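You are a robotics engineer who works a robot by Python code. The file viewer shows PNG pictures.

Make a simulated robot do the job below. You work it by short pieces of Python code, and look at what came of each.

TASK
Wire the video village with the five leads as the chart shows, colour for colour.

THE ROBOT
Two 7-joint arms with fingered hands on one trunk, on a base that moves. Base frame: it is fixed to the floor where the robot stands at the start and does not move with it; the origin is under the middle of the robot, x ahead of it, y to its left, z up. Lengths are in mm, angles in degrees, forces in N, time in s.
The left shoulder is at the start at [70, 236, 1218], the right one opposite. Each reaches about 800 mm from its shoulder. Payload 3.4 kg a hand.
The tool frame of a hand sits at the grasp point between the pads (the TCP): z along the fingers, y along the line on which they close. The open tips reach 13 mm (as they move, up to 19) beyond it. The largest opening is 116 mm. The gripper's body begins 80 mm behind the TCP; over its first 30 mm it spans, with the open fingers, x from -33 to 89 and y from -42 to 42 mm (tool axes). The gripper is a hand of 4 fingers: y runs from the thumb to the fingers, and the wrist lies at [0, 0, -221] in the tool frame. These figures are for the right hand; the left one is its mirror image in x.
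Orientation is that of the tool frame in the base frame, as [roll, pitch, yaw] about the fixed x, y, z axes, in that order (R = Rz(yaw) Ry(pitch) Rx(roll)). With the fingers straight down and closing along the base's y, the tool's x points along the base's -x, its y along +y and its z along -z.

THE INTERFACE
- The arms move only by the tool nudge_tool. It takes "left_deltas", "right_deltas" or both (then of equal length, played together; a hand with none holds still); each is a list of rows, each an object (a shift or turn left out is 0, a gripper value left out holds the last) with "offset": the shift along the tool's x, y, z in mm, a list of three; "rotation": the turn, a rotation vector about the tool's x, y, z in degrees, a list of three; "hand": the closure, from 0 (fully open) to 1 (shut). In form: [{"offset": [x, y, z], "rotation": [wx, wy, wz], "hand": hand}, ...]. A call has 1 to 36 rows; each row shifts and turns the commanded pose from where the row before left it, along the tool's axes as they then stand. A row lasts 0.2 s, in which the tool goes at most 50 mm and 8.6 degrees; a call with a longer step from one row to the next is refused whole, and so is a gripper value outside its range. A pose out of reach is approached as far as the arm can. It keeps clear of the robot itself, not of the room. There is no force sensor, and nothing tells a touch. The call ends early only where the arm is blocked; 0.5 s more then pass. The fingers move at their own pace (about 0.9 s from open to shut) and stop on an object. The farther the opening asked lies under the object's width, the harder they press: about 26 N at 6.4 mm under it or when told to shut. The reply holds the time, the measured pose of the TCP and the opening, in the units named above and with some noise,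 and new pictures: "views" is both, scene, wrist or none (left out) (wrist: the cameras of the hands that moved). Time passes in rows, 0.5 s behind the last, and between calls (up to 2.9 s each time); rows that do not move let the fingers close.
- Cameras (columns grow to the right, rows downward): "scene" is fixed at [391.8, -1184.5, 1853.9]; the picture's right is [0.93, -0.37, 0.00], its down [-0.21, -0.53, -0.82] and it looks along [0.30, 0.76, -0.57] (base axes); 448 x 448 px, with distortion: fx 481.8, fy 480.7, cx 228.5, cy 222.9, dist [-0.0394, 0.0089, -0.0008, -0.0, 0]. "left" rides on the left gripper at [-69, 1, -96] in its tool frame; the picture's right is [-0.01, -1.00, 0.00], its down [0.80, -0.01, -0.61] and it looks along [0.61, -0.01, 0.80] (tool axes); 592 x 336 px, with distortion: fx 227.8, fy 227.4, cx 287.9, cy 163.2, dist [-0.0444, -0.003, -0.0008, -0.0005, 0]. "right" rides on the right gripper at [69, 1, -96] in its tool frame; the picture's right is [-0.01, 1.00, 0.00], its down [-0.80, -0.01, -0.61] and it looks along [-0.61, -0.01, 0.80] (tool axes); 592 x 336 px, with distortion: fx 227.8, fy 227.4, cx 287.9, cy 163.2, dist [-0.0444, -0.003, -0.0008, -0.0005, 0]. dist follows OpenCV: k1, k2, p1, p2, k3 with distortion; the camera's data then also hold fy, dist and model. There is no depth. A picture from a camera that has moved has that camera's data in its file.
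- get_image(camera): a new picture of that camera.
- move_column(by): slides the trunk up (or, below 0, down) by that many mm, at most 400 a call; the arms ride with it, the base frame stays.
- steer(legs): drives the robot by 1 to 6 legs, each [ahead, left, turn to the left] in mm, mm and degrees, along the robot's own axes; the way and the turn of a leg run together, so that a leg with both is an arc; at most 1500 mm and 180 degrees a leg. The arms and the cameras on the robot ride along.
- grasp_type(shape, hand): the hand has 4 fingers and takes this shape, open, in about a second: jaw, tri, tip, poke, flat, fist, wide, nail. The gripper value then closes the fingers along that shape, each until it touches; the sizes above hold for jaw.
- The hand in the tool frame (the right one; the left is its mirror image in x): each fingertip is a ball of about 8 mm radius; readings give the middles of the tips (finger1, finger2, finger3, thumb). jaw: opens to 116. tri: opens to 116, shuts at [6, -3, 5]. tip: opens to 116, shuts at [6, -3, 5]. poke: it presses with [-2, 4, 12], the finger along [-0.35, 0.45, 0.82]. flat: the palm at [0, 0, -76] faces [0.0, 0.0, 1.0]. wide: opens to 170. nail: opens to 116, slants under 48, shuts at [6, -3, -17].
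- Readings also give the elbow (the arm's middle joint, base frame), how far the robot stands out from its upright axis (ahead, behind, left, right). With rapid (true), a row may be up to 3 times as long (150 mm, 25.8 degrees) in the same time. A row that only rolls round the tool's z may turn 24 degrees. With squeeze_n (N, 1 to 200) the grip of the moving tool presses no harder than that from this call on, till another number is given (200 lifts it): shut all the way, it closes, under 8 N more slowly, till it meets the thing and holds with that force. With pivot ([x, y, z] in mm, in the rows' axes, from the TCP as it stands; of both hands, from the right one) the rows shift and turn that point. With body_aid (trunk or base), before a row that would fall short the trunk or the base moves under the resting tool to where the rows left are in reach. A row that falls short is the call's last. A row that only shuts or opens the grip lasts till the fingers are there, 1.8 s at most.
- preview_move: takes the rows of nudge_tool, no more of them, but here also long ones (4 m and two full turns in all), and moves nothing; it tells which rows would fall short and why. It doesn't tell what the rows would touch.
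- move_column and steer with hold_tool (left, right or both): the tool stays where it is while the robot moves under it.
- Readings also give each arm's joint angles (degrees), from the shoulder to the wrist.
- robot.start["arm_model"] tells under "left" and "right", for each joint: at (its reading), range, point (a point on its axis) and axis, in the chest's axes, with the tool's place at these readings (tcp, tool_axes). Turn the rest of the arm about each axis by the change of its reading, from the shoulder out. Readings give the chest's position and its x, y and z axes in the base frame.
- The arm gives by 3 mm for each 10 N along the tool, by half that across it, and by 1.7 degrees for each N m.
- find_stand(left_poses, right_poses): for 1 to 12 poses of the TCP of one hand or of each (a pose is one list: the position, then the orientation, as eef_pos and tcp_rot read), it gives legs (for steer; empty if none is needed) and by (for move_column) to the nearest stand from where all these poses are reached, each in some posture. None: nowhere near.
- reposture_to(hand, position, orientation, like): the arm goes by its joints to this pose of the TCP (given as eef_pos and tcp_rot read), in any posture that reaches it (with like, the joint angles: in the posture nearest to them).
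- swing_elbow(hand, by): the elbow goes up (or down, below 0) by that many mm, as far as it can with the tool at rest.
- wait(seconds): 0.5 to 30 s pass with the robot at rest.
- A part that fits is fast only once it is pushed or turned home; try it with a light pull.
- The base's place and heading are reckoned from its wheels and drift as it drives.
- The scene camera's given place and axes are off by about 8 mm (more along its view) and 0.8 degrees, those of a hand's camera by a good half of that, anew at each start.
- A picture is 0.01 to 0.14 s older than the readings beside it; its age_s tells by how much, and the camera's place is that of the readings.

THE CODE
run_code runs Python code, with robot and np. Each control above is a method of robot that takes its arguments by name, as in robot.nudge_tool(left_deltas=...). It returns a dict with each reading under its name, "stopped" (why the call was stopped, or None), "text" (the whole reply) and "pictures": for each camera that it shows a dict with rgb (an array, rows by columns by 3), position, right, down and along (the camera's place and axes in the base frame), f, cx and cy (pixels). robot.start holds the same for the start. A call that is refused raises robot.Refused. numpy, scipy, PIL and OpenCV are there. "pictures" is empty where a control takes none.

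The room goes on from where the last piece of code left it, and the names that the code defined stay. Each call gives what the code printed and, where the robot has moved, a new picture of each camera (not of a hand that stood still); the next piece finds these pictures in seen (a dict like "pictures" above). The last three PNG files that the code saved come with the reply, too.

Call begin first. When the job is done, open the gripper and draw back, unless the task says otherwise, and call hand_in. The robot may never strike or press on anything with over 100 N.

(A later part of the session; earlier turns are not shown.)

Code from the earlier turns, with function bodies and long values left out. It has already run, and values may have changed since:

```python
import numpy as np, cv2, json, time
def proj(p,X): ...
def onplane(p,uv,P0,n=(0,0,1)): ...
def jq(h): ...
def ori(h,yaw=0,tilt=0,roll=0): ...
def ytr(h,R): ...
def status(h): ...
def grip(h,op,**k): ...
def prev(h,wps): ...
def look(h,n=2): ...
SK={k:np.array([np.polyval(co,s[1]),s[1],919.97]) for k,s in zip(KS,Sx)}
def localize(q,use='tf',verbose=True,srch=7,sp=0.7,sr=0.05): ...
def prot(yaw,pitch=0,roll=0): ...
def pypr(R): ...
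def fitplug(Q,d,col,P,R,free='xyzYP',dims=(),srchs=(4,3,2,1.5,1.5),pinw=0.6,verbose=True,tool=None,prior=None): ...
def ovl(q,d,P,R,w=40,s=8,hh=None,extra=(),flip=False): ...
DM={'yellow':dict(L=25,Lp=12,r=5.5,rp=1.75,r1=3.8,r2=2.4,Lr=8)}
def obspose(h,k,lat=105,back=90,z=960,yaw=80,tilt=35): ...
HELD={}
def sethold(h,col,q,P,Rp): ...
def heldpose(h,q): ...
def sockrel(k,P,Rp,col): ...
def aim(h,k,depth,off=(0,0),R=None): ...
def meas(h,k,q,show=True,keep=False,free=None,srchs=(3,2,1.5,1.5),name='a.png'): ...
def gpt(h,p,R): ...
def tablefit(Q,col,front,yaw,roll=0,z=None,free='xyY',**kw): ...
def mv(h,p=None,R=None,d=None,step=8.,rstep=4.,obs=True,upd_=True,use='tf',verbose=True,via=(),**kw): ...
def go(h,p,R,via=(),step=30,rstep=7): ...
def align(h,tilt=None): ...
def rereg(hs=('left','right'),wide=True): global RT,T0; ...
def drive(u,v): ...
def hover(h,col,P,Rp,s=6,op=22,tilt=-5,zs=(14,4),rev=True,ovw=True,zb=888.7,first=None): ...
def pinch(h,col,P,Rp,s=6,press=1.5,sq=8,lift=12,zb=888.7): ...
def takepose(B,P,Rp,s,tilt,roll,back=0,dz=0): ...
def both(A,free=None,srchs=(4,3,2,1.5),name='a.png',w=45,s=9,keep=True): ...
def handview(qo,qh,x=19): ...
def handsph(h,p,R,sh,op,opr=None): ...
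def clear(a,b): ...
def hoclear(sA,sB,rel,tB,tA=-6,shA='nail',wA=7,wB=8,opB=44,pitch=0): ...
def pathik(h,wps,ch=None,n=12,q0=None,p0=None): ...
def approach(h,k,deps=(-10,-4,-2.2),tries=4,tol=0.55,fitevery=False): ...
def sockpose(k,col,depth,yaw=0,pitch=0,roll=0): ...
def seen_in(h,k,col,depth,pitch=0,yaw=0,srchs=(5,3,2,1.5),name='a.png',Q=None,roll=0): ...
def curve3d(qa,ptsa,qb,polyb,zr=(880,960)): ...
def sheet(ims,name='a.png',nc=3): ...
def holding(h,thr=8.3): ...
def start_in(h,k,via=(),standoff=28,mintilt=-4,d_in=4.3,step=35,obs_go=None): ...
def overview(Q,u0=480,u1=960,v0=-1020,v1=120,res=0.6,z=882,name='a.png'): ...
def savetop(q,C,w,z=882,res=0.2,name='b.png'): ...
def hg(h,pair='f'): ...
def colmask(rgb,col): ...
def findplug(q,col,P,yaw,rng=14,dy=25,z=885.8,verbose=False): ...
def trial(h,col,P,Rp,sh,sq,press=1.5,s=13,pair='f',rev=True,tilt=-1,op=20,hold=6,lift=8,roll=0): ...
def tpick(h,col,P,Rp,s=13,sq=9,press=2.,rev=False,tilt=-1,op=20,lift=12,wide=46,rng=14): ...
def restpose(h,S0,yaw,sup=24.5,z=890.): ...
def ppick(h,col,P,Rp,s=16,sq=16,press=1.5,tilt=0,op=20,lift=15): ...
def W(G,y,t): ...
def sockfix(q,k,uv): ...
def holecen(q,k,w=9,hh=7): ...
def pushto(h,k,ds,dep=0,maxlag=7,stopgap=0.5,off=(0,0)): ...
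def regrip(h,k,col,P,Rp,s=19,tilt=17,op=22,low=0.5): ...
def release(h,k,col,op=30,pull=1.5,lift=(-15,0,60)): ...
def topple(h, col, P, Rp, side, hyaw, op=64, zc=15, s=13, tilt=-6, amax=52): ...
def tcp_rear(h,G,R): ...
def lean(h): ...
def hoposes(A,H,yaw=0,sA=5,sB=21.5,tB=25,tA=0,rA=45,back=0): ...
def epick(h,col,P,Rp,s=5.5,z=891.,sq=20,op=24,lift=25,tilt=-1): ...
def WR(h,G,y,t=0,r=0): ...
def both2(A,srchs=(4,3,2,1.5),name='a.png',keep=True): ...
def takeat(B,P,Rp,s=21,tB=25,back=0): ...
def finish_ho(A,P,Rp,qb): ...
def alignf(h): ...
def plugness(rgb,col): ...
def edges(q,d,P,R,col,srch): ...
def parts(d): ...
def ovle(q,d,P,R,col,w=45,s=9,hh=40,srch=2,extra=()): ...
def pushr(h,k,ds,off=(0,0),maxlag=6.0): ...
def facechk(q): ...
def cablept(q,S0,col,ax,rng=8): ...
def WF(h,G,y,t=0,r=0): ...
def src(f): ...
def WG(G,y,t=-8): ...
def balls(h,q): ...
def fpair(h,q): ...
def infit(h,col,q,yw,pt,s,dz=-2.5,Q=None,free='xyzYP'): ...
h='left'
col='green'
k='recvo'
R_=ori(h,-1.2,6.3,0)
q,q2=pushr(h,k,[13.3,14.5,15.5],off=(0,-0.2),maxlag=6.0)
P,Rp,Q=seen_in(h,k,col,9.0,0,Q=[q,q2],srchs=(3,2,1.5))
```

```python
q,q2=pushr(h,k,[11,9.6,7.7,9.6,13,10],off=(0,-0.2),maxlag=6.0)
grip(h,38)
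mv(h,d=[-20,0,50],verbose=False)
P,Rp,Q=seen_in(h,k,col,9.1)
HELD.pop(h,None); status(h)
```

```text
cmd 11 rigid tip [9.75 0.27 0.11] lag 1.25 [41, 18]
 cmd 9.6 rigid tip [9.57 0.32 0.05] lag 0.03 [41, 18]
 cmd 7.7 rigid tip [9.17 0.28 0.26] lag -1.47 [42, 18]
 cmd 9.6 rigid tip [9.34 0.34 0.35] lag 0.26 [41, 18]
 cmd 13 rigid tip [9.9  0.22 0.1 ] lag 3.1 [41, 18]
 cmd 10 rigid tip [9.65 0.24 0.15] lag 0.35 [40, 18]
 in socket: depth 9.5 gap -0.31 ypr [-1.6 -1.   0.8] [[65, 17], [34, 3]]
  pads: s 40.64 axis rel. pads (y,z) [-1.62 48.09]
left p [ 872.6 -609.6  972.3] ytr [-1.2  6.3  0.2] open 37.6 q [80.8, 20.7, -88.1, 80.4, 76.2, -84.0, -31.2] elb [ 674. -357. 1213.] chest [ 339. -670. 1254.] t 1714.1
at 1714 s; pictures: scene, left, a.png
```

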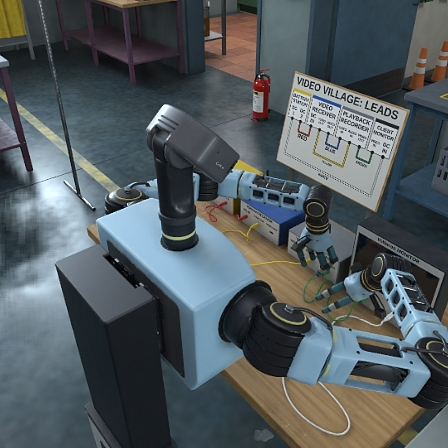

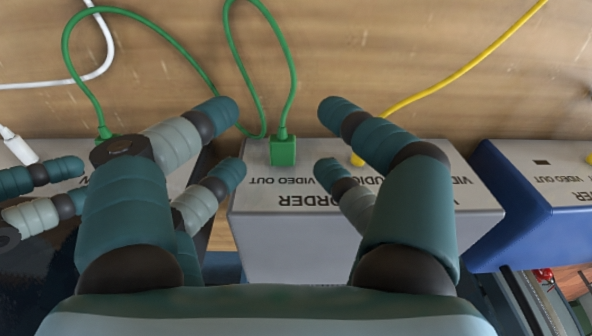

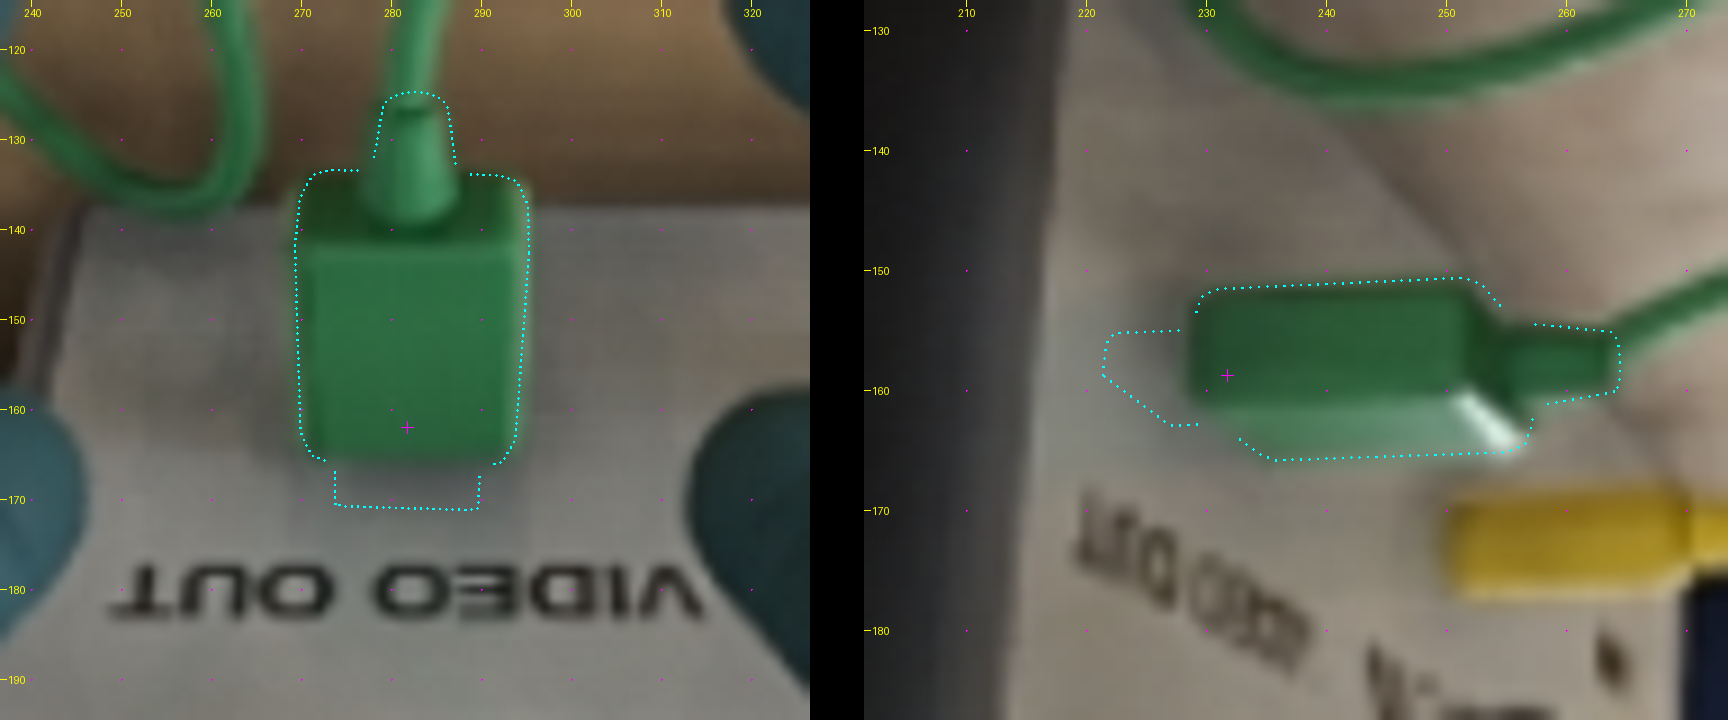

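```python
go('right',[720,-830,1050],ori('right',0,-10),via=[([790,-790,1020],ori('right',55,20))])
go('left',[730,-570,1040],ori('left',0,-10),via=[([820,-600,1010],ori('left',0,3))])
grip('left',116)
drive(335,-370)
go('left',[730,-290,965],ori('left',0,-20))
ql=localize(look('left'));qr=localize(look('right'))
overview([ql,qr],u0=600,v0=-800,v1=40,res=0.45)
```

```text
right p [ 720.1 -831.  1050.2] ytr [  0.3 -10.3   0. ] open 115.3 q [86.1, 49.5, -82.4, 115.1, 99.0, -99.5, -23.4] elb [  611. -1090.  1243.] chest [ 339. -671. 1252.] t 1717.4
left p [ 725.4 -568.4 1037.8] ytr [-0.1 -9.3 -0.1] open 37.6 q [82.7, 37.3, -81.5, 110.0, 94.7, -98.5, -17.1] elb [ 644. -286. 1228.] chest [ 340. -670. 1254.] t 1719.2
 reg left [-0.25 -5.65 -0.2  -0.01  0.03  0.  ] [192, 22] 0.05
 reg right [-0.42 -5.07  0.26 -0.02  0.03 -0.01] [129, 23] 0.05
 reg left [ 0.14 -0.25 -0.2  -0.01  0.03  0.  ] [192, 22] 0.04
 reg right [-0.01  0.34  0.26 -0.02  0.04 -0.01] [128, 23] 0.06
chest [ 333.9 -373.1 1254.6] yaw 0.03
left p [ 729.5 -291.1  964.6] ytr [ -0.2 -20.3  -0.2] open 115.8 q [75.0, 28.8, -85.3, 93.3, 94.9, -96.8, -25.3] elb [ 655.  -22. 1191.] chest [ 334. -373. 1255.] t 1724.4
loc left [ 0.3  -0.06  0.37  0.01  0.08  0.01] [174, 0] 0.07 tcp [ 730.23 -291.45  965.89] [ -0.29 -20.25  -0.19]
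loc right [ 0.04  0.34  0.26 -0.02  0.02 -0.  ] [124, 24] 0.05 tcp [ 715.9  -535.58 1050.39] [  0.17 -10.46  -0.01]
at 1724 s; pictures: scene, right, left, a.png
```

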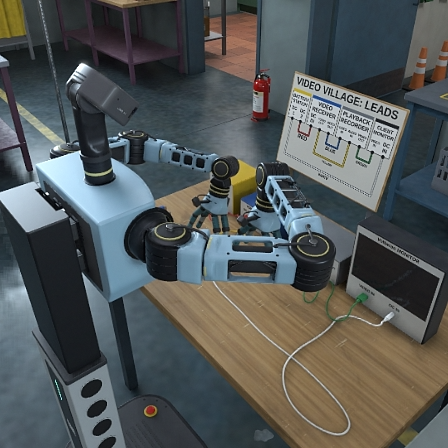

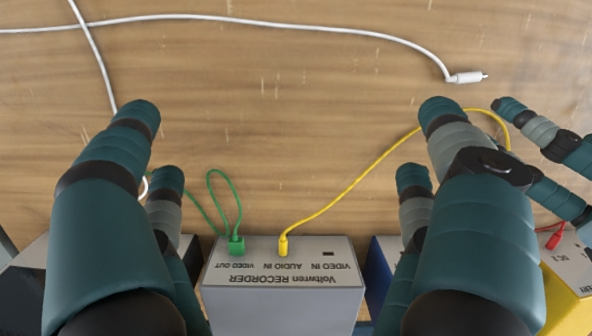

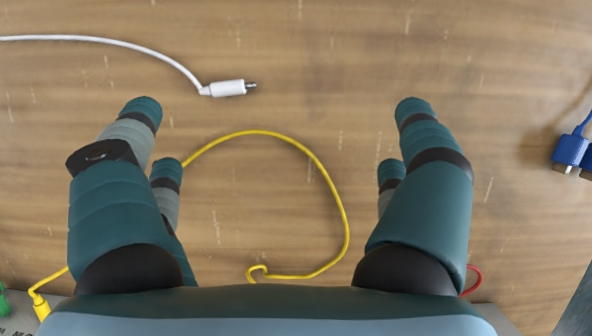

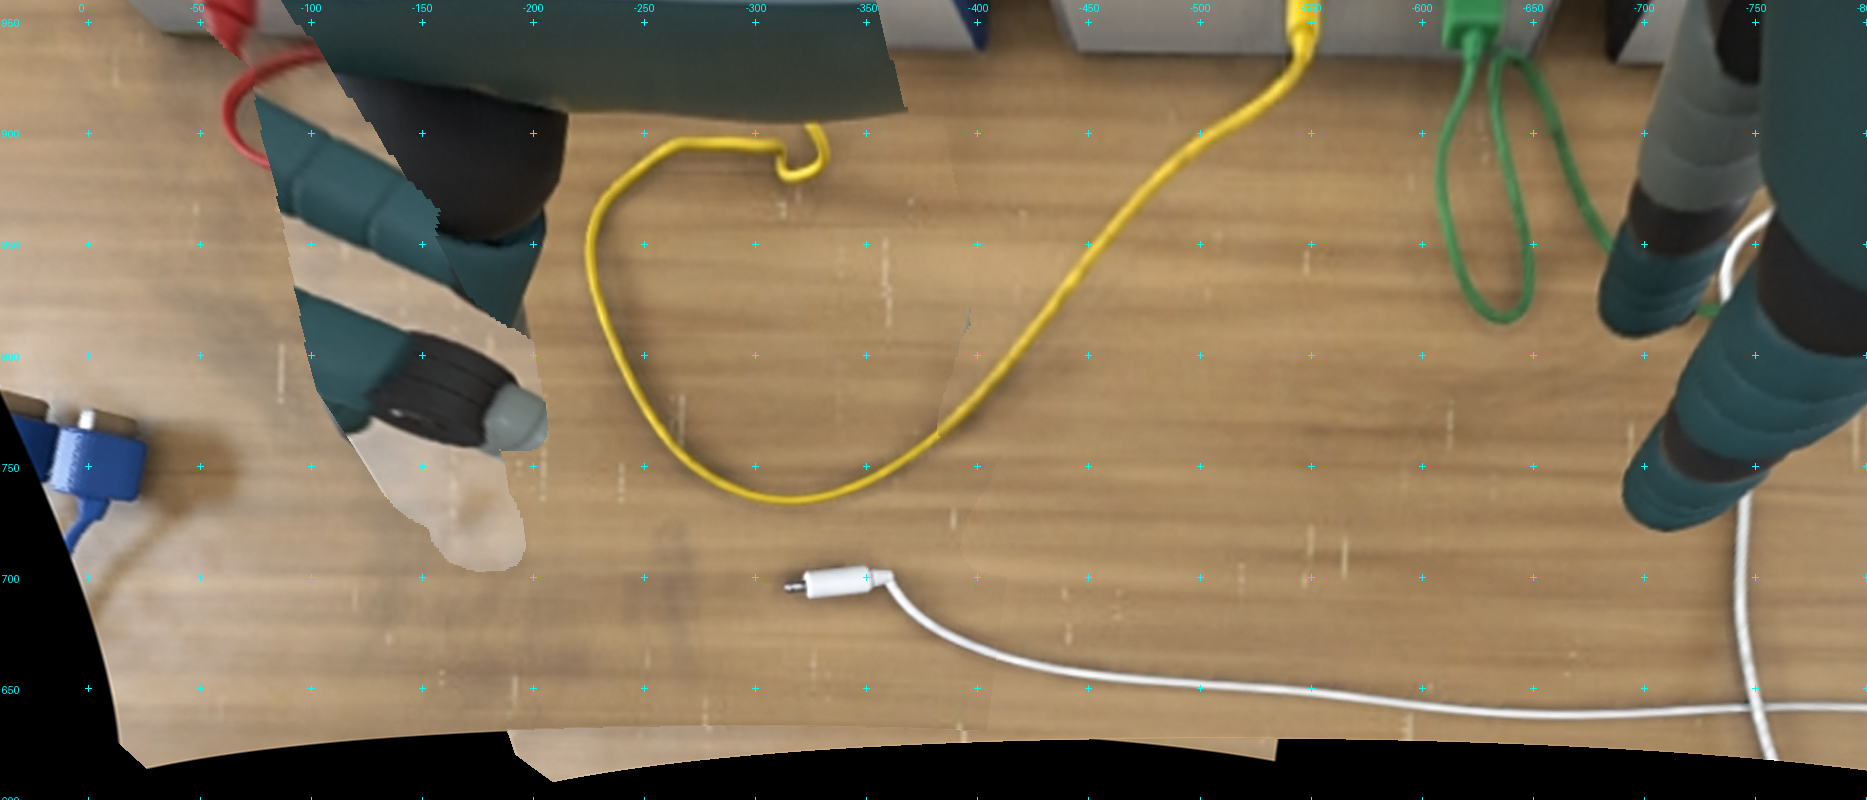

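```python
col='white'; k='dc1'; h='left'
P,Rp=tablefit([ql],col,[696.5,-324],95); yw=pypr(Rp)[0]
G=P-Rp[:,0]*14
savetop(ql,[725,-335],50,881.9,0.12,'b.png')
wps=[WG([G[0],G[1],945],50,-25),WG([G[0],G[1],915],yw,-45),WG([G[0],G[1],888],yw,-45),WG([738,-327,895],60,-45),WG([737,-330,890],55,0)]
r=prev(h,wps)
sheet([ovl(ql,DM[col],P,Rp,40,10,30)])
```

```text
plug [ 696.88 -321.84  885.75] [96.3 -0.   0. ] tip [ 695.79 -311.9   885.75] n [78] res 0.15 sd [0.05 0.11 0.16] {}
every row is in reach
left fingertips at the last pose, as now bent (base frame): [[858.0, -150.0, 889.0], [870.0, -114.0, 890.0], [745.0, -73.0, 889.0], [733.0, -109.0, 889.0]]
at 1724 s; pictures: scene, b.png, a.png
```

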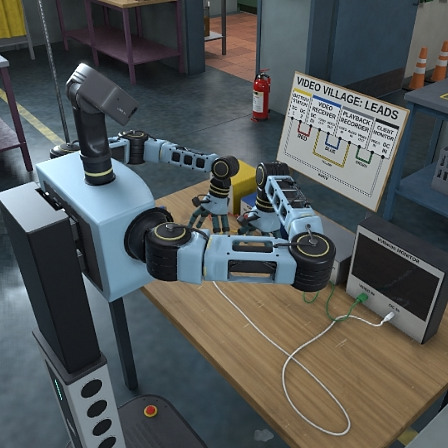

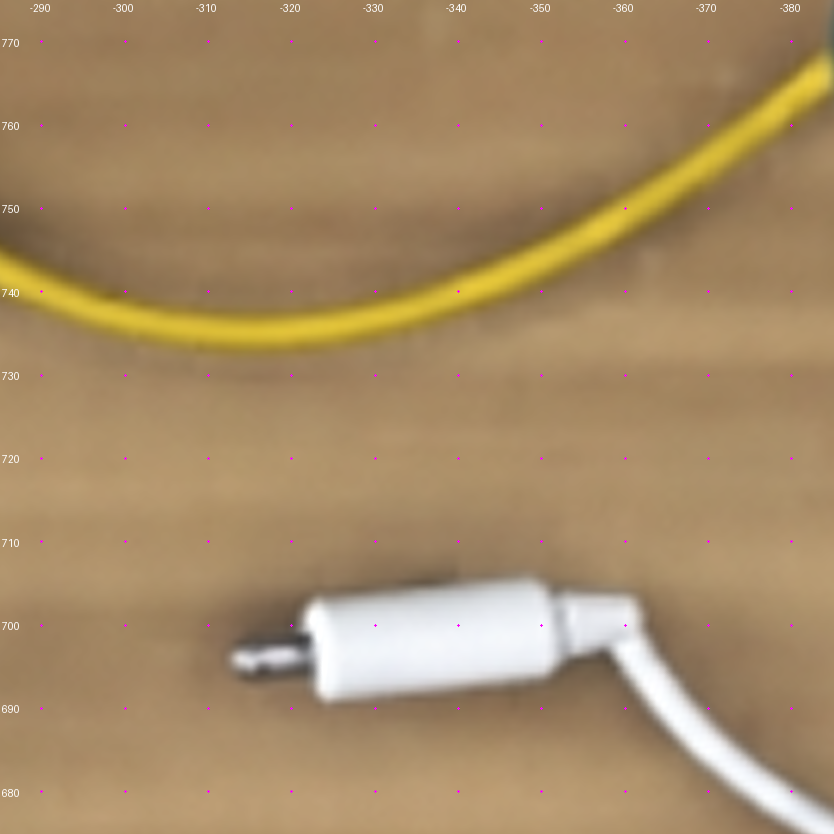

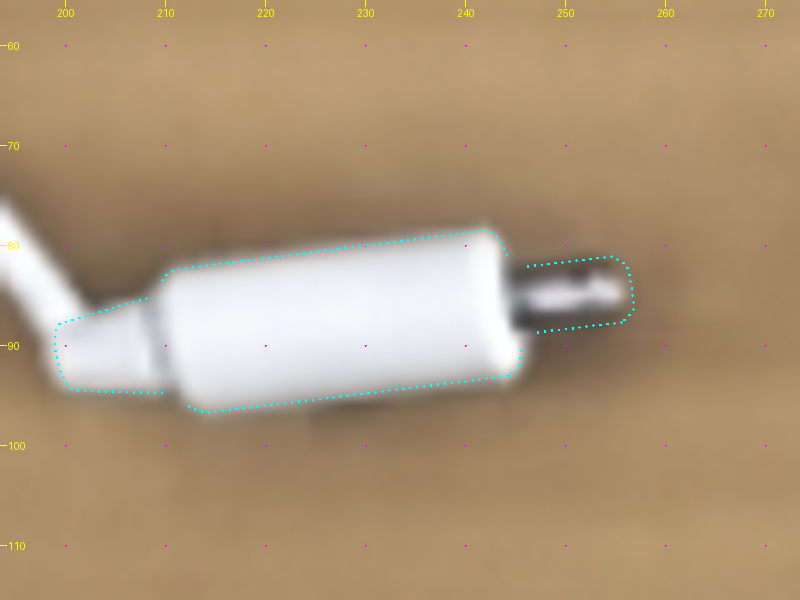

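```python
grip(h,30)
go(h,*wps[0])
q=mv(h,*wps[1],step=8,rstep=5)
P,Rp=fitplug([q],DM[col],col,P,Rp,free='xyY')[:2]; yw=pypr(Rp)[0]; G=P-Rp[:,0]*14
grip(h,21)
q=mv(h,*WG([G[0],G[1],894],yw,-45),step=4); print(gpt(h,q['tp'],q['tR']),G)
q=mv(h,*WG([G[0],G[1],888.3],yw,-45),step=2,upd_=False); print(balls(h,q)[1:3,2].round(2))
grip(h,0,squeeze_n=8); q=localize(look(h),verbose=False); print(hg(h),q['tips'][1:3],balls(h,q)[1:3,2].round(2))
q=mv(h,*WG([G[0],G[1],900],yw,-45),step=2.5,upd_=False); print(hg(h),q['tips'][1:3])
P1,R1=infit(h,col,q,yw,0,14.5,-4.3,free='xyY')
S0=np.array([735.7,-323])
ims=[ovl(q,DM[col],P1,R1,50,8,50)]
if hg(h)>9.5:
    p_,R_=restpose(h,S0,57,sup=20,z=890.4)
    q=mv(h,p_+[0,0,4.5],R_,step=4,rstep=3); print(hg(h),hg(h,'r'))
    Ph,Rh=heldpose(h,q); print(Ph,pypr(Rh))
    ims.append(ovl(q,DM[col],Ph,Rh,60,7,55,extra=[np.r_[S0,882]]))
sheet(ims)
```

```text
left p [ 689.6 -348.   956.8] ytr [ 50.4 -24.7   0.1] open 28.5 q [67.9, 36.4, -82.6, 108.7, 92.7, -77.4, 29.2] elb [ 630.   13. 1169.] chest [ 334. -373. 1254.] t 1728.7
left at [ 699.34 -345.2   930.63] [ 96.  -45.1   0.3] err [-0.21  0.9  -0.85] [90, 0] open 29.2
plug [ 696.73 -321.69  885.75] [96.5 -0.   0. ] tip [ 695.61 -311.75  885.75] n [84] res 0.24 sd [0.05 0.09 0.16] {}
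left at [ 699.99 -346.09  910.39] [ 96.5 -44.7  -0. ] err [ 0.51 -0.16 -0.09] [73, 0] open 20.7
[ 698.82 -335.67  893.97] [ 698.31 -335.6   885.75]
left at [ 699.88 -346.43  906.17] [ 96.5 -44.7  -0.1] err [ 0.39 -0.5   1.4 ] [68, 0] open 20.7
[889.85 889.23]
11.0 [[ 18.9  10.1   5. ]
 [ 19.5 -11.9   4.3]] [889.51 889.49]
left at [ 698.84 -346.04  917.02] [ 96.5 -45.1  -0.3] err [-0.65 -0.11  0.55] [83, 0] open 0.1
11.0 [[ 18.9  10.1   5. ]
 [ 19.5 -11.9   4.3]]
plug [ 694.72 -320.57  895.84] [96.8 -0.   0. ] tip [ 693.53 -310.64  895.84] n [79] res 0.24 sd [0.04 0.07 0.13] {}
s 15.5 axis-pads [-0.31 -0.04 -4.3 ] 11.0
left at [ 733.48 -330.06  917.2 ] [ 56.8 -44.8  -0.4] err [ 0.01 -1.47  1.17] [111, 0] open 0.1
10.649999999999999 5.4
[ 746.7  -307.79  896.15] [57.03  0.29 -0.1 ]
at 1742 s; pictures: scene, left, a.png
```

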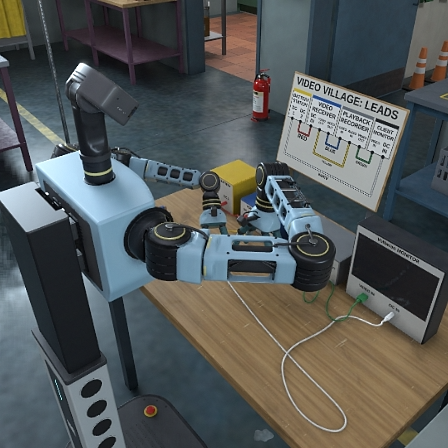

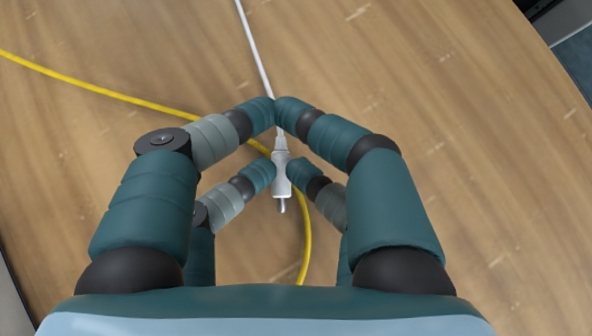

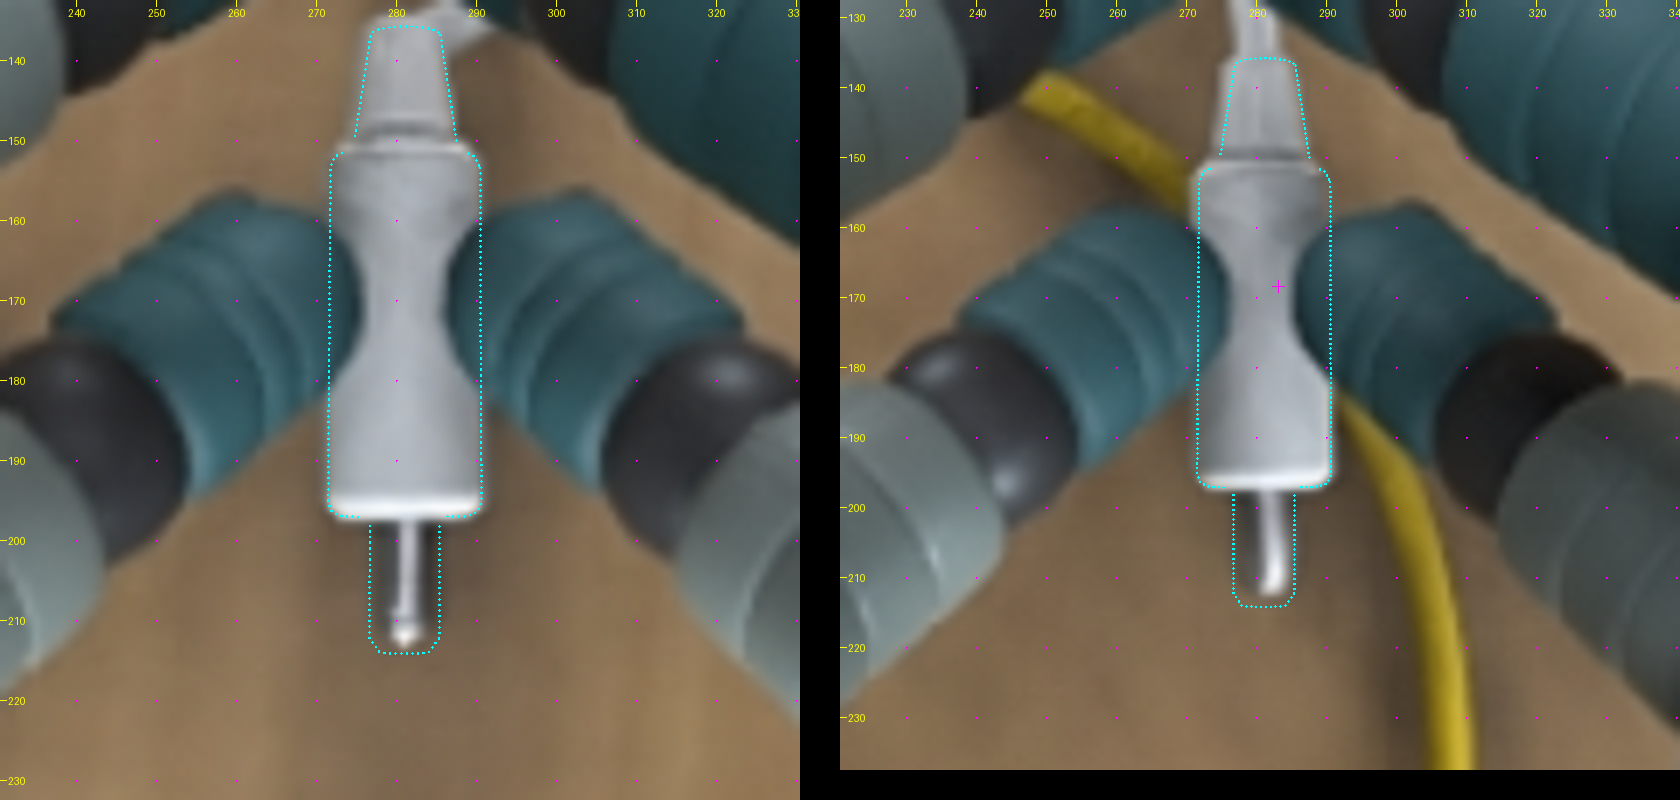

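```python
a=prot(57,0,0)[:,0]
q=mv(h,p_+[0,0,4.5]+a*7,R_,step=3,upd_=False,verbose=False)
q=mv(h,p_+[0,0,3],R_,step=3); print(hg(h))
q=mv(h,p_+[0,0,-0.3],R_,step=2,upd_=False); print(hg(h),fpair(h,q))
grip(h,13); q=localize(look(h),verbose=False); print(hg(h),q['tips'][1:3])
P0=np.r_[S0,0]+a*20+[0,0,886]
P,Rp=fitplug([q],DM[col],col,P0,prot(52,-11,0),free='xyY',srchs=(5,4,3,2,1.5))[:2]
sheet([ovl(q,DM[col],P,Rp,70,6,70,extra=[np.r_[S0,882]])])
```

```text
left at [ 733.55 -327.57  913.78] [ 56.8 -44.7  -0.4] err [ 0.08  1.02 -0.76] [107, 0] open 0.1
10.649999999999999
left at [ 732.95 -327.98  910.92] [ 56.8 -44.8  -0.4] err [-0.52  0.61 -0.31] [105, 0] open 0.1
10.649999999999999 [ 738.27 -319.09  894.59]
15.0 [[ 18.5  15.1   5.2]
 [ 19.2 -14.9   5. ]]
plug [ 747.84 -306.84  886.  ] [ 57.8 -11.    0. ] tip [ 753.07 -298.53  884.09] n [91] res 0.26 sd [0.06 0.07 0.16] {}
at 1746 s; pictures: scene, left, a.png
```

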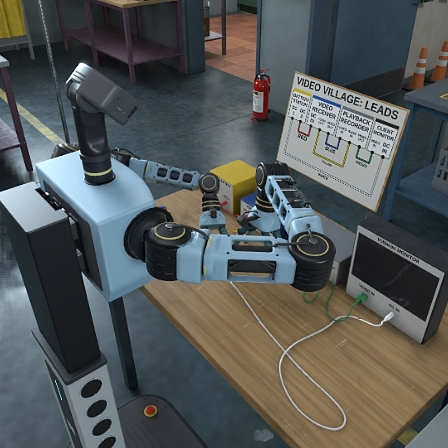

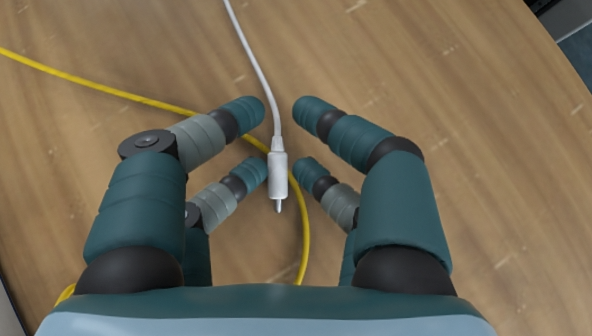

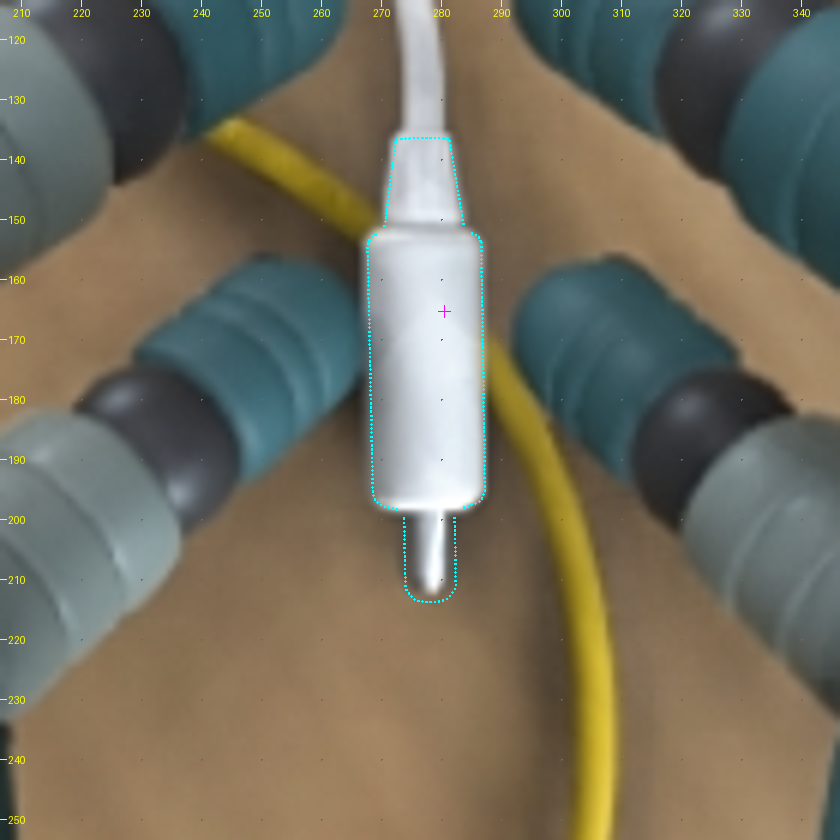

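```python
Bp=np.array([onplane(q,p,[0,0,882]) for p in [(245,135),(267,150),(289,173),(300,195)]]); print(Bp.round(1))
a=Rp[:,0]; d=Bp[2]-Bp[1]; t=np.linalg.solve(np.c_[-a[:2],-d[:2]],Bp[1][:2]-P[:2]); print('cross s',t[0])
G0=gpt(h,q['tp'],q['tR']); print(G0)
G=P-a*21.0; print(G)
q=mv(h,*WG([G[0],G[1],895.5],58,0),via=[WG([(G[0]+G0[0])/2,(G[1]+G0[1])/2,895.5],57.5,-22)],step=2,rstep=3)
P,Rp=fitplug([q],DM[col],col,P,Rp,free='xyY')[:2]
print(gpt(h,q['tp'],q['tR']),P-Rp[:,0]*21)
sheet([ovl(q,DM[col],P,Rp,70,6,70,extra=[G])])
```

```text
[[ 744.4 -352.6  882. ]
 [ 737.6 -336.3  882. ]
 [ 733.8 -315.9  882. ]
 [ 735.7 -300.4  882. ]]
cross s 23.151535913656257
[ 738.73 -319.45  894.21]
[ 736.86 -324.28  890.01]
left at [ 726.2  -339.98  899.38] [57.8 -0.1 -0.1] err [-0.59  0.42 -0.42] [49, 3] open 11.8
plug [ 747.67 -307.15  886.  ] [ 58.2 -11.    0. ] tip [ 752.84 -298.81  884.09] n [58] res 0.2 sd [0.09 0.12 0.17] {}
[ 736.32 -323.9   895.06] [ 736.81 -324.67  890.01]
at 1750 s; pictures: scene, left, a.png
```

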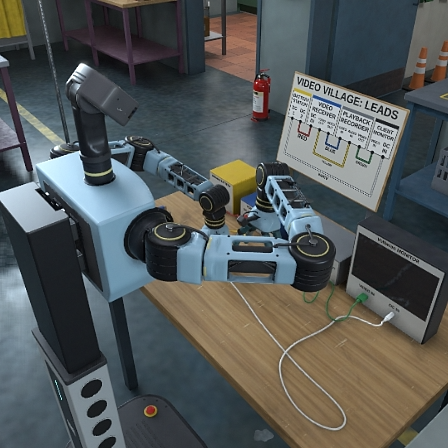

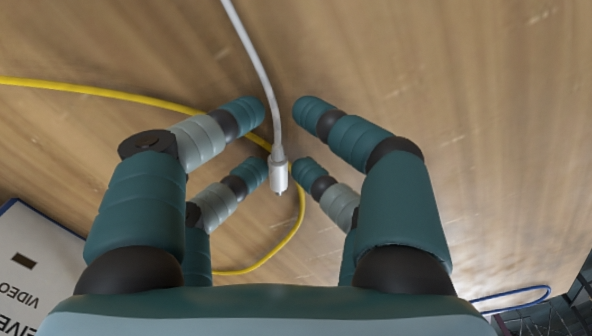

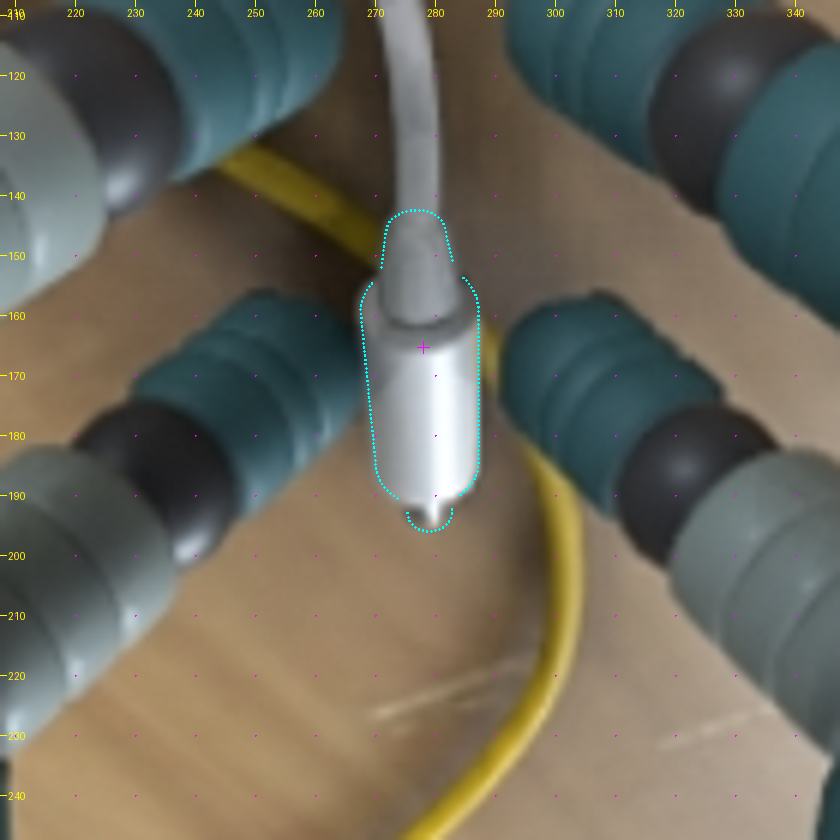

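```python
G=P-Rp[:,0]*21.0
q=mv(h,*WG([G[0],G[1],888.8],58,0),step=2,upd_=False); print(gpt(h,q['tp'],q['tR']),q['tips'])
grip(h,0,squeeze_n=14); q=localize(look(h),verbose=False); print(hg(h),hg(h,'r'),q['tips'],fpair(h,q))
q=mv(h,d=[0,0,14],step=3); print(hg(h),hg(h,'r'),q['tips'])
P1,R1=infit(h,col,q,58,-11,21,-1.5)
sheet([ovl(q,DM[col],P1,R1,70,6,70)])
```

```text
left at [ 726.23 -341.07  893.93] [57.8 -0.1 -0.1] err [-0.51 -0.29  0.83] [43, 3] open 11.8
[ 736.35 -325.    889.6 ] [[-18.9  14.2   5.4]
 [ 18.4  14.3   5. ]
 [ 18.3 -14.1   4.6]
 [-18.9 -14.    5.1]]
12.95 7.25 [[-18.9   8.8   5.5]
 [ 18.4  12.8   5. ]
 [ 18.7 -13.1   5.8]
 [-19.3  -5.7   5.7]] [ 735.54 -325.28  890.06]
left at [ 727.65 -341.26  907.72] [57.8 -0.1 -0.1] err [ 0.91 -0.47  0.62] [72, 4] open 0.0
11.4 5.65 [[-19.3   6.8   7. ]
 [ 18.   11.4   4.9]
 [ 19.1 -11.4   3.8]
 [-18.9  -4.5   6.4]]
plug [ 746.12 -310.75  905.66] [ 57.8 -11.    0. ] tip [ 751.35 -302.44  903.74] n [50] res 0.19 sd [0.36 0.53 0.53 0.19 0.87] {}
s 16.36 axis-pads [0.05 1.22 5.44] 11.4
at 1754 s; pictures: scene, left, a.png
```

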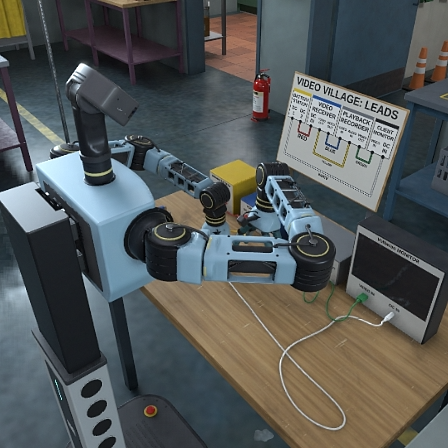

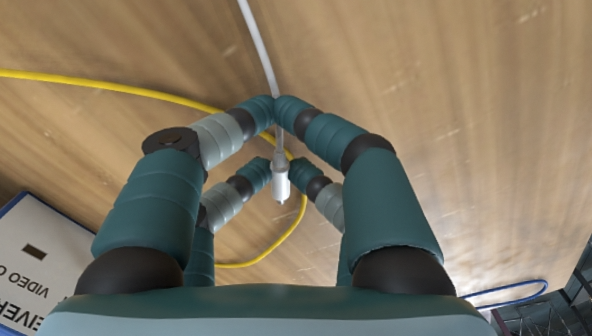

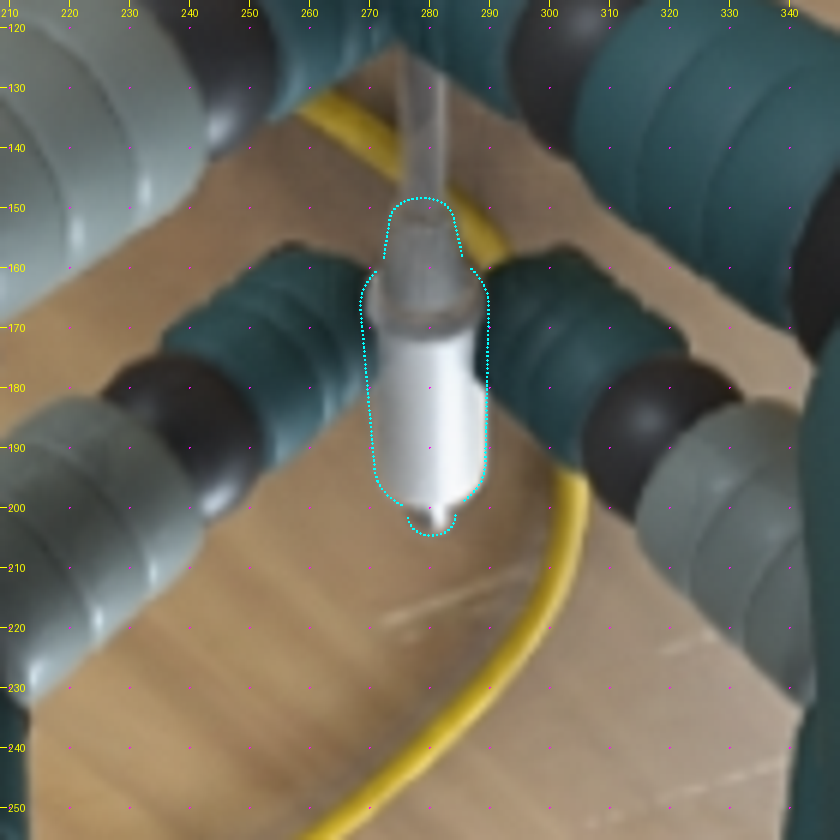

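```python
P1,R1=infit(h,col,q,58,-11,21,-0.7,free='xyY')
for Gx,y,t in [([760,-270,908],65,0),([775,-200,910],75,0),([790,-130,915],75,3),([805,-70,920],70,5)]:
    q=mv(h,*WG(Gx,y,t),step=7,rstep=4); print(hg(h),hg(h,'r'))
    if hg(h)<9.5: break
Ph,Rh=heldpose(h,q)
sheet([ovl(q,DM[col],Ph,Rh,50,7,50)])
```

```text
plug [ 750.18 -304.43  898.63] [ 57.6 -11.    0. ] tip [ 755.45 -296.14  896.73] n [52] res 0.4 sd [0.08 0.1  0.25] {}
s 25.07 axis-pads [-0.55  0.37  0.08] 11.4
left at [ 750.2  -287.53  912.47] [64.9 -0.1  0.1] err [-1.77 -0.31  0.17] [117, 4] open 0.0
11.4 5.65
left at [ 771.49 -217.05  914.52] [75.3  0.   0.3] err [1.41 1.3  0.22] [113, 0] open 0.0
11.4 5.65
left at [ 784.3  -148.49  917.08] [75.1  3.1 -0.4] err [-0.73  0.06 -1.22] [102, 4] open 0.0
11.4 5.65
left at [798.64 -87.84 924.05] [69.9  5.3  0.1] err [0.24 0.3  1.42] [63, 2] open 0.0
11.4 5.65
at 1763 s; pictures: scene, left, a.png
```

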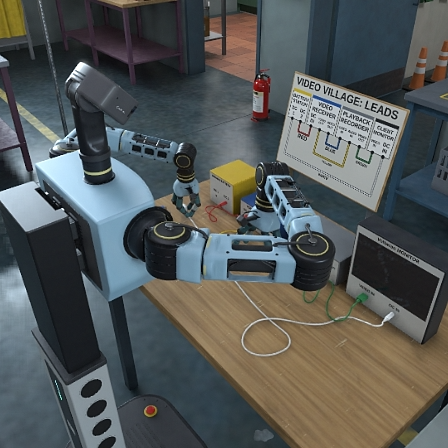

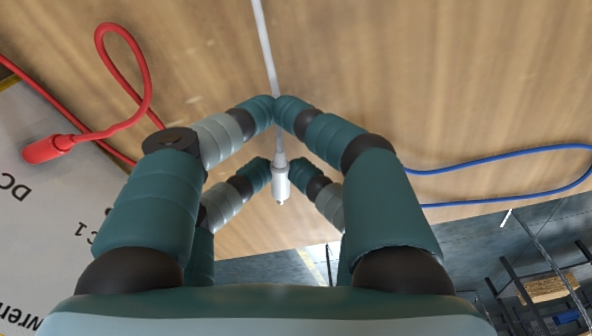

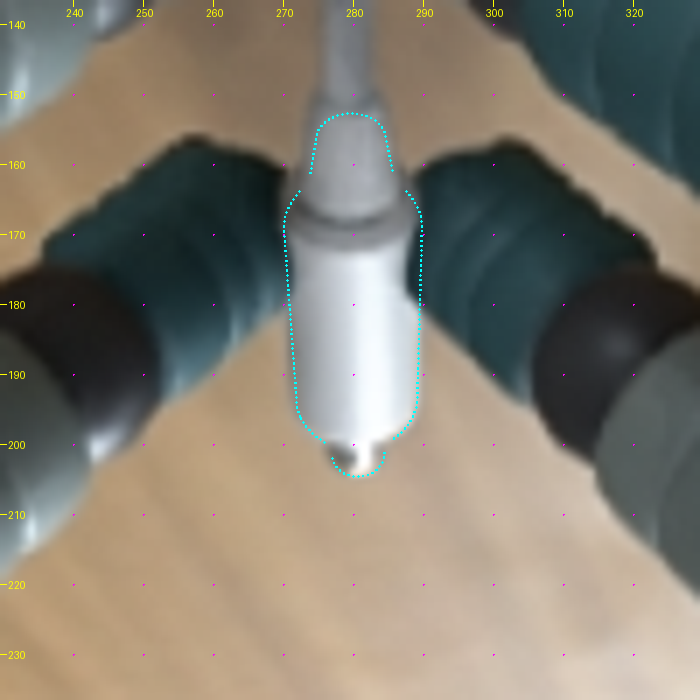

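```python
for Gx,y,t in [([835,-5,930],60,8),([855,5,932],30,10),([850,-68,926],-1,11)]:
    q=mv(h,*WG(Gx,y,t),step=7,rstep=4); print(hg(h),hg(h,'r'))
    if hg(h)<9.5: break
po,Ro=obspose('right',k,lat=135,z=968); print(po)
r=prev('right',[([790,-350,1010],ori('right',60,22)),(po,Ro)])
if 'every row' in r['text']:
    go('right',po,Ro,via=[([790,-350,1010],ori('right',60,22))])
    q=localize(look(h))
    res=meas(h,k,q,keep=True,srchs=(4,3,2,1.5,1.5))
```

```text
left at [825.53 -22.7  931.27] [59.9  7.8  0. ] err [ 0.23 -0.88 -0.35] [16, 3] open 0.0
11.4 5.65
left at [838.55  -5.84 933.37] [30.   9.8  0. ] err [ 0.4  -1.11  0.43] [11, 3] open 0.0
11.4 5.65
left at [829.43 -66.4  926.32] [-1.1 10.9 -0.1] err [-1.1   1.26 -0.27] [51, 15] open 0.0
11.0 5.65
[ 848.73 -203.86  968.  ]
every row is in reach
right fingertips at the last pose, as now bent (base frame): [[813.0, 39.0, 953.0], [810.0, 70.0, 975.0], [942.0, 83.0, 975.0], [945.0, 51.0, 954.0]]
right p [ 850.1 -205.6  968.7] ytr [78.9 34.7  0. ] open 115.3 q [71.6, 2.1, -82.7, 66.3, 81.2, -55.0, -109.1] elb [ 671. -582. 1171.] chest [ 335. -371. 1253.] t 1774.8
loc left [-0.68 -0.02  0.17 -0.02 -0.   -0.04] [49, 10] 0.07 tcp [829.59 -65.73 926.26] [-1.12 10.9  -0.15]
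 tip(depth,left,up) rigid [-57.63   3.21   5.59] [-0.3 -0.   0. ]  fit [-63.45   3.24   9.97] [-0.   3.4  0. ] obs [72, 6]
at 1775 s; pictures: scene, right, left, a.png
```

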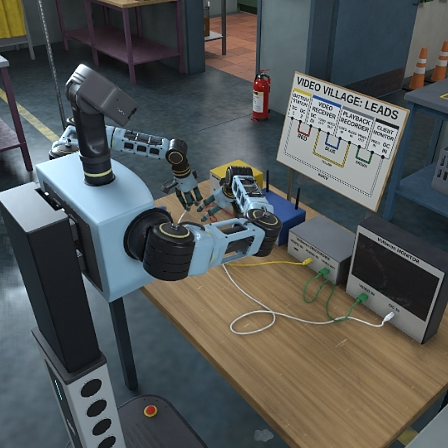

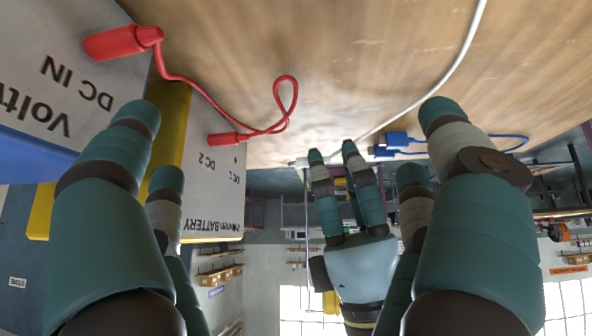

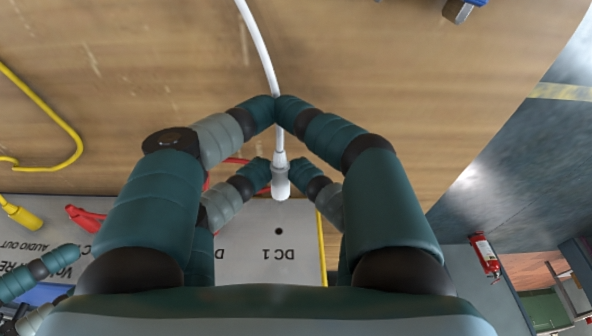

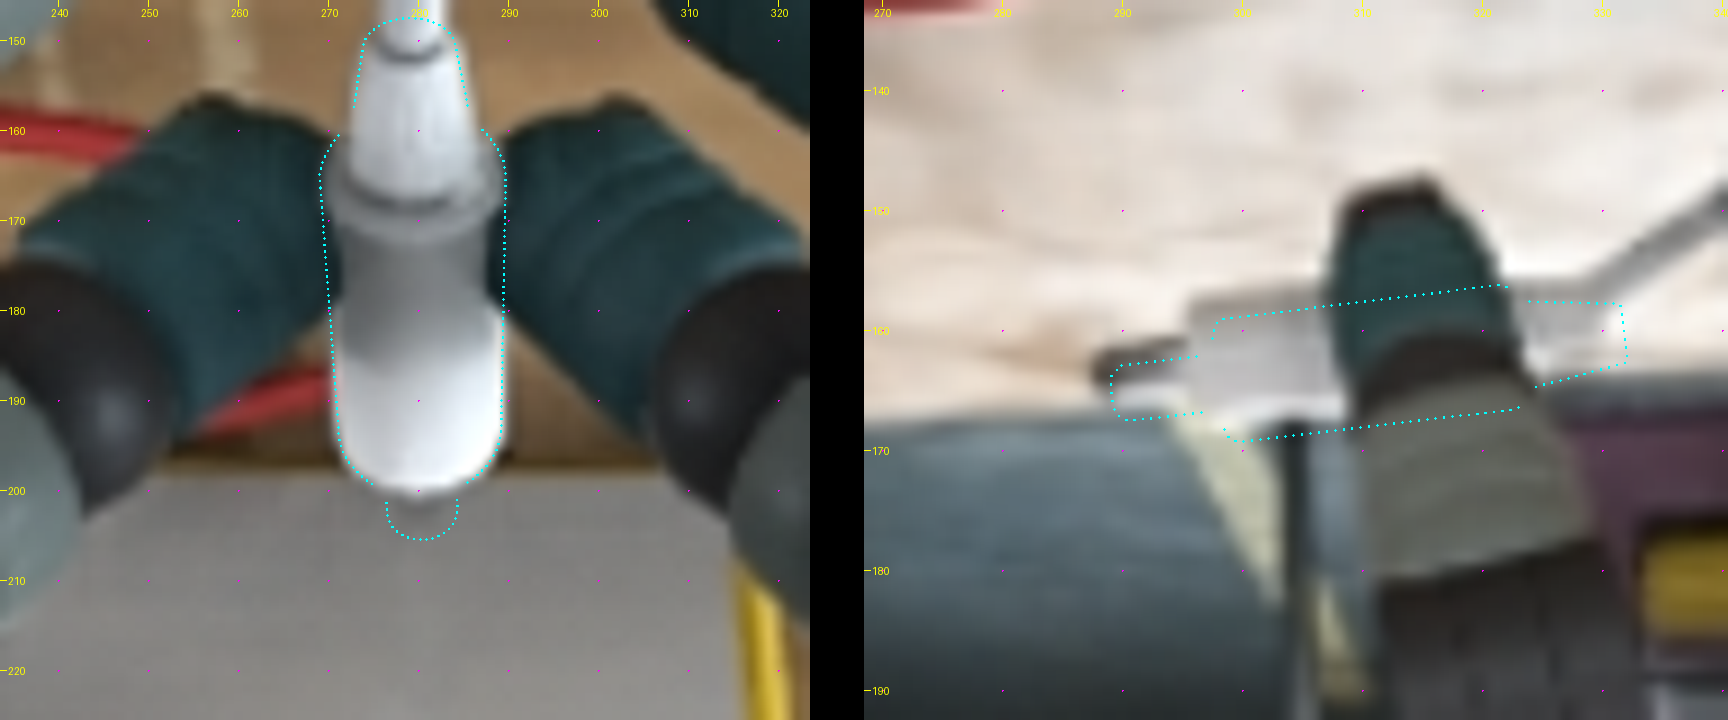

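```python
qr=localize(look('right'),verbose=False)
Ph,Rh=heldpose(h,q)
n_=Rh[:,1]
tip=onplane(qr,(287.5,163.7),Ph,n_); rear=onplane(qr,(329.5,159.2),Ph,n_); print(tip,rear,np.linalg.norm(tip-rear))
ax=(tip-rear)/np.linalg.norm(tip-rear); pt=np.degrees(np.arcsin(ax[2])); print(pt)
R1=prot(pypr(Rh)[0],pt,0); P1=tip-R1[:,0]*10
sethold(h,col,q,P1,R1)
G=fpair(h,q); print('s',(P1-G)@R1[:,0],'dz',(P1+R1[:,0]*((G-P1)@R1[:,0])-G))
R_=align(h); print(ytr(h,R_))
q=mv(h,aim(h,k,-10,R=R_),R_,step=5,rstep=2)
qr=localize(look('right'),verbose=False); Ph,Rh=heldpose(h,q); print(sockrel(k,Ph,Rh,col)); print(holecen(q,k),proj(q,SK[k]))
sheet([ovl(q,DM[col],Ph,Rh,45,9,40,extra=[SK[k]]),ovl(qr,DM[col],Ph,Rh,36,14,24,extra=[SK[k]])])
```

```text
[880.07 -66.19 927.83] [833.37 -65.29 925.75] 46.75395193222499
2.5465098715566583
s 20.796679713411837 dz [-0.06  0.13  1.33]
[-1.09  8.35 -0.13]
left at [879.38 -67.9  920.26] [-1.1  8.8  0. ] err [-1.39  2.06 -0.39] [24, 5] open 0.0
(array([-11.42,   2.04,  -0.03]), array([0.01, 0.41, 0.15]))
[277.92 211.34] [277.99 211.14]
at 1778 s; pictures: scene, left, a.png
```

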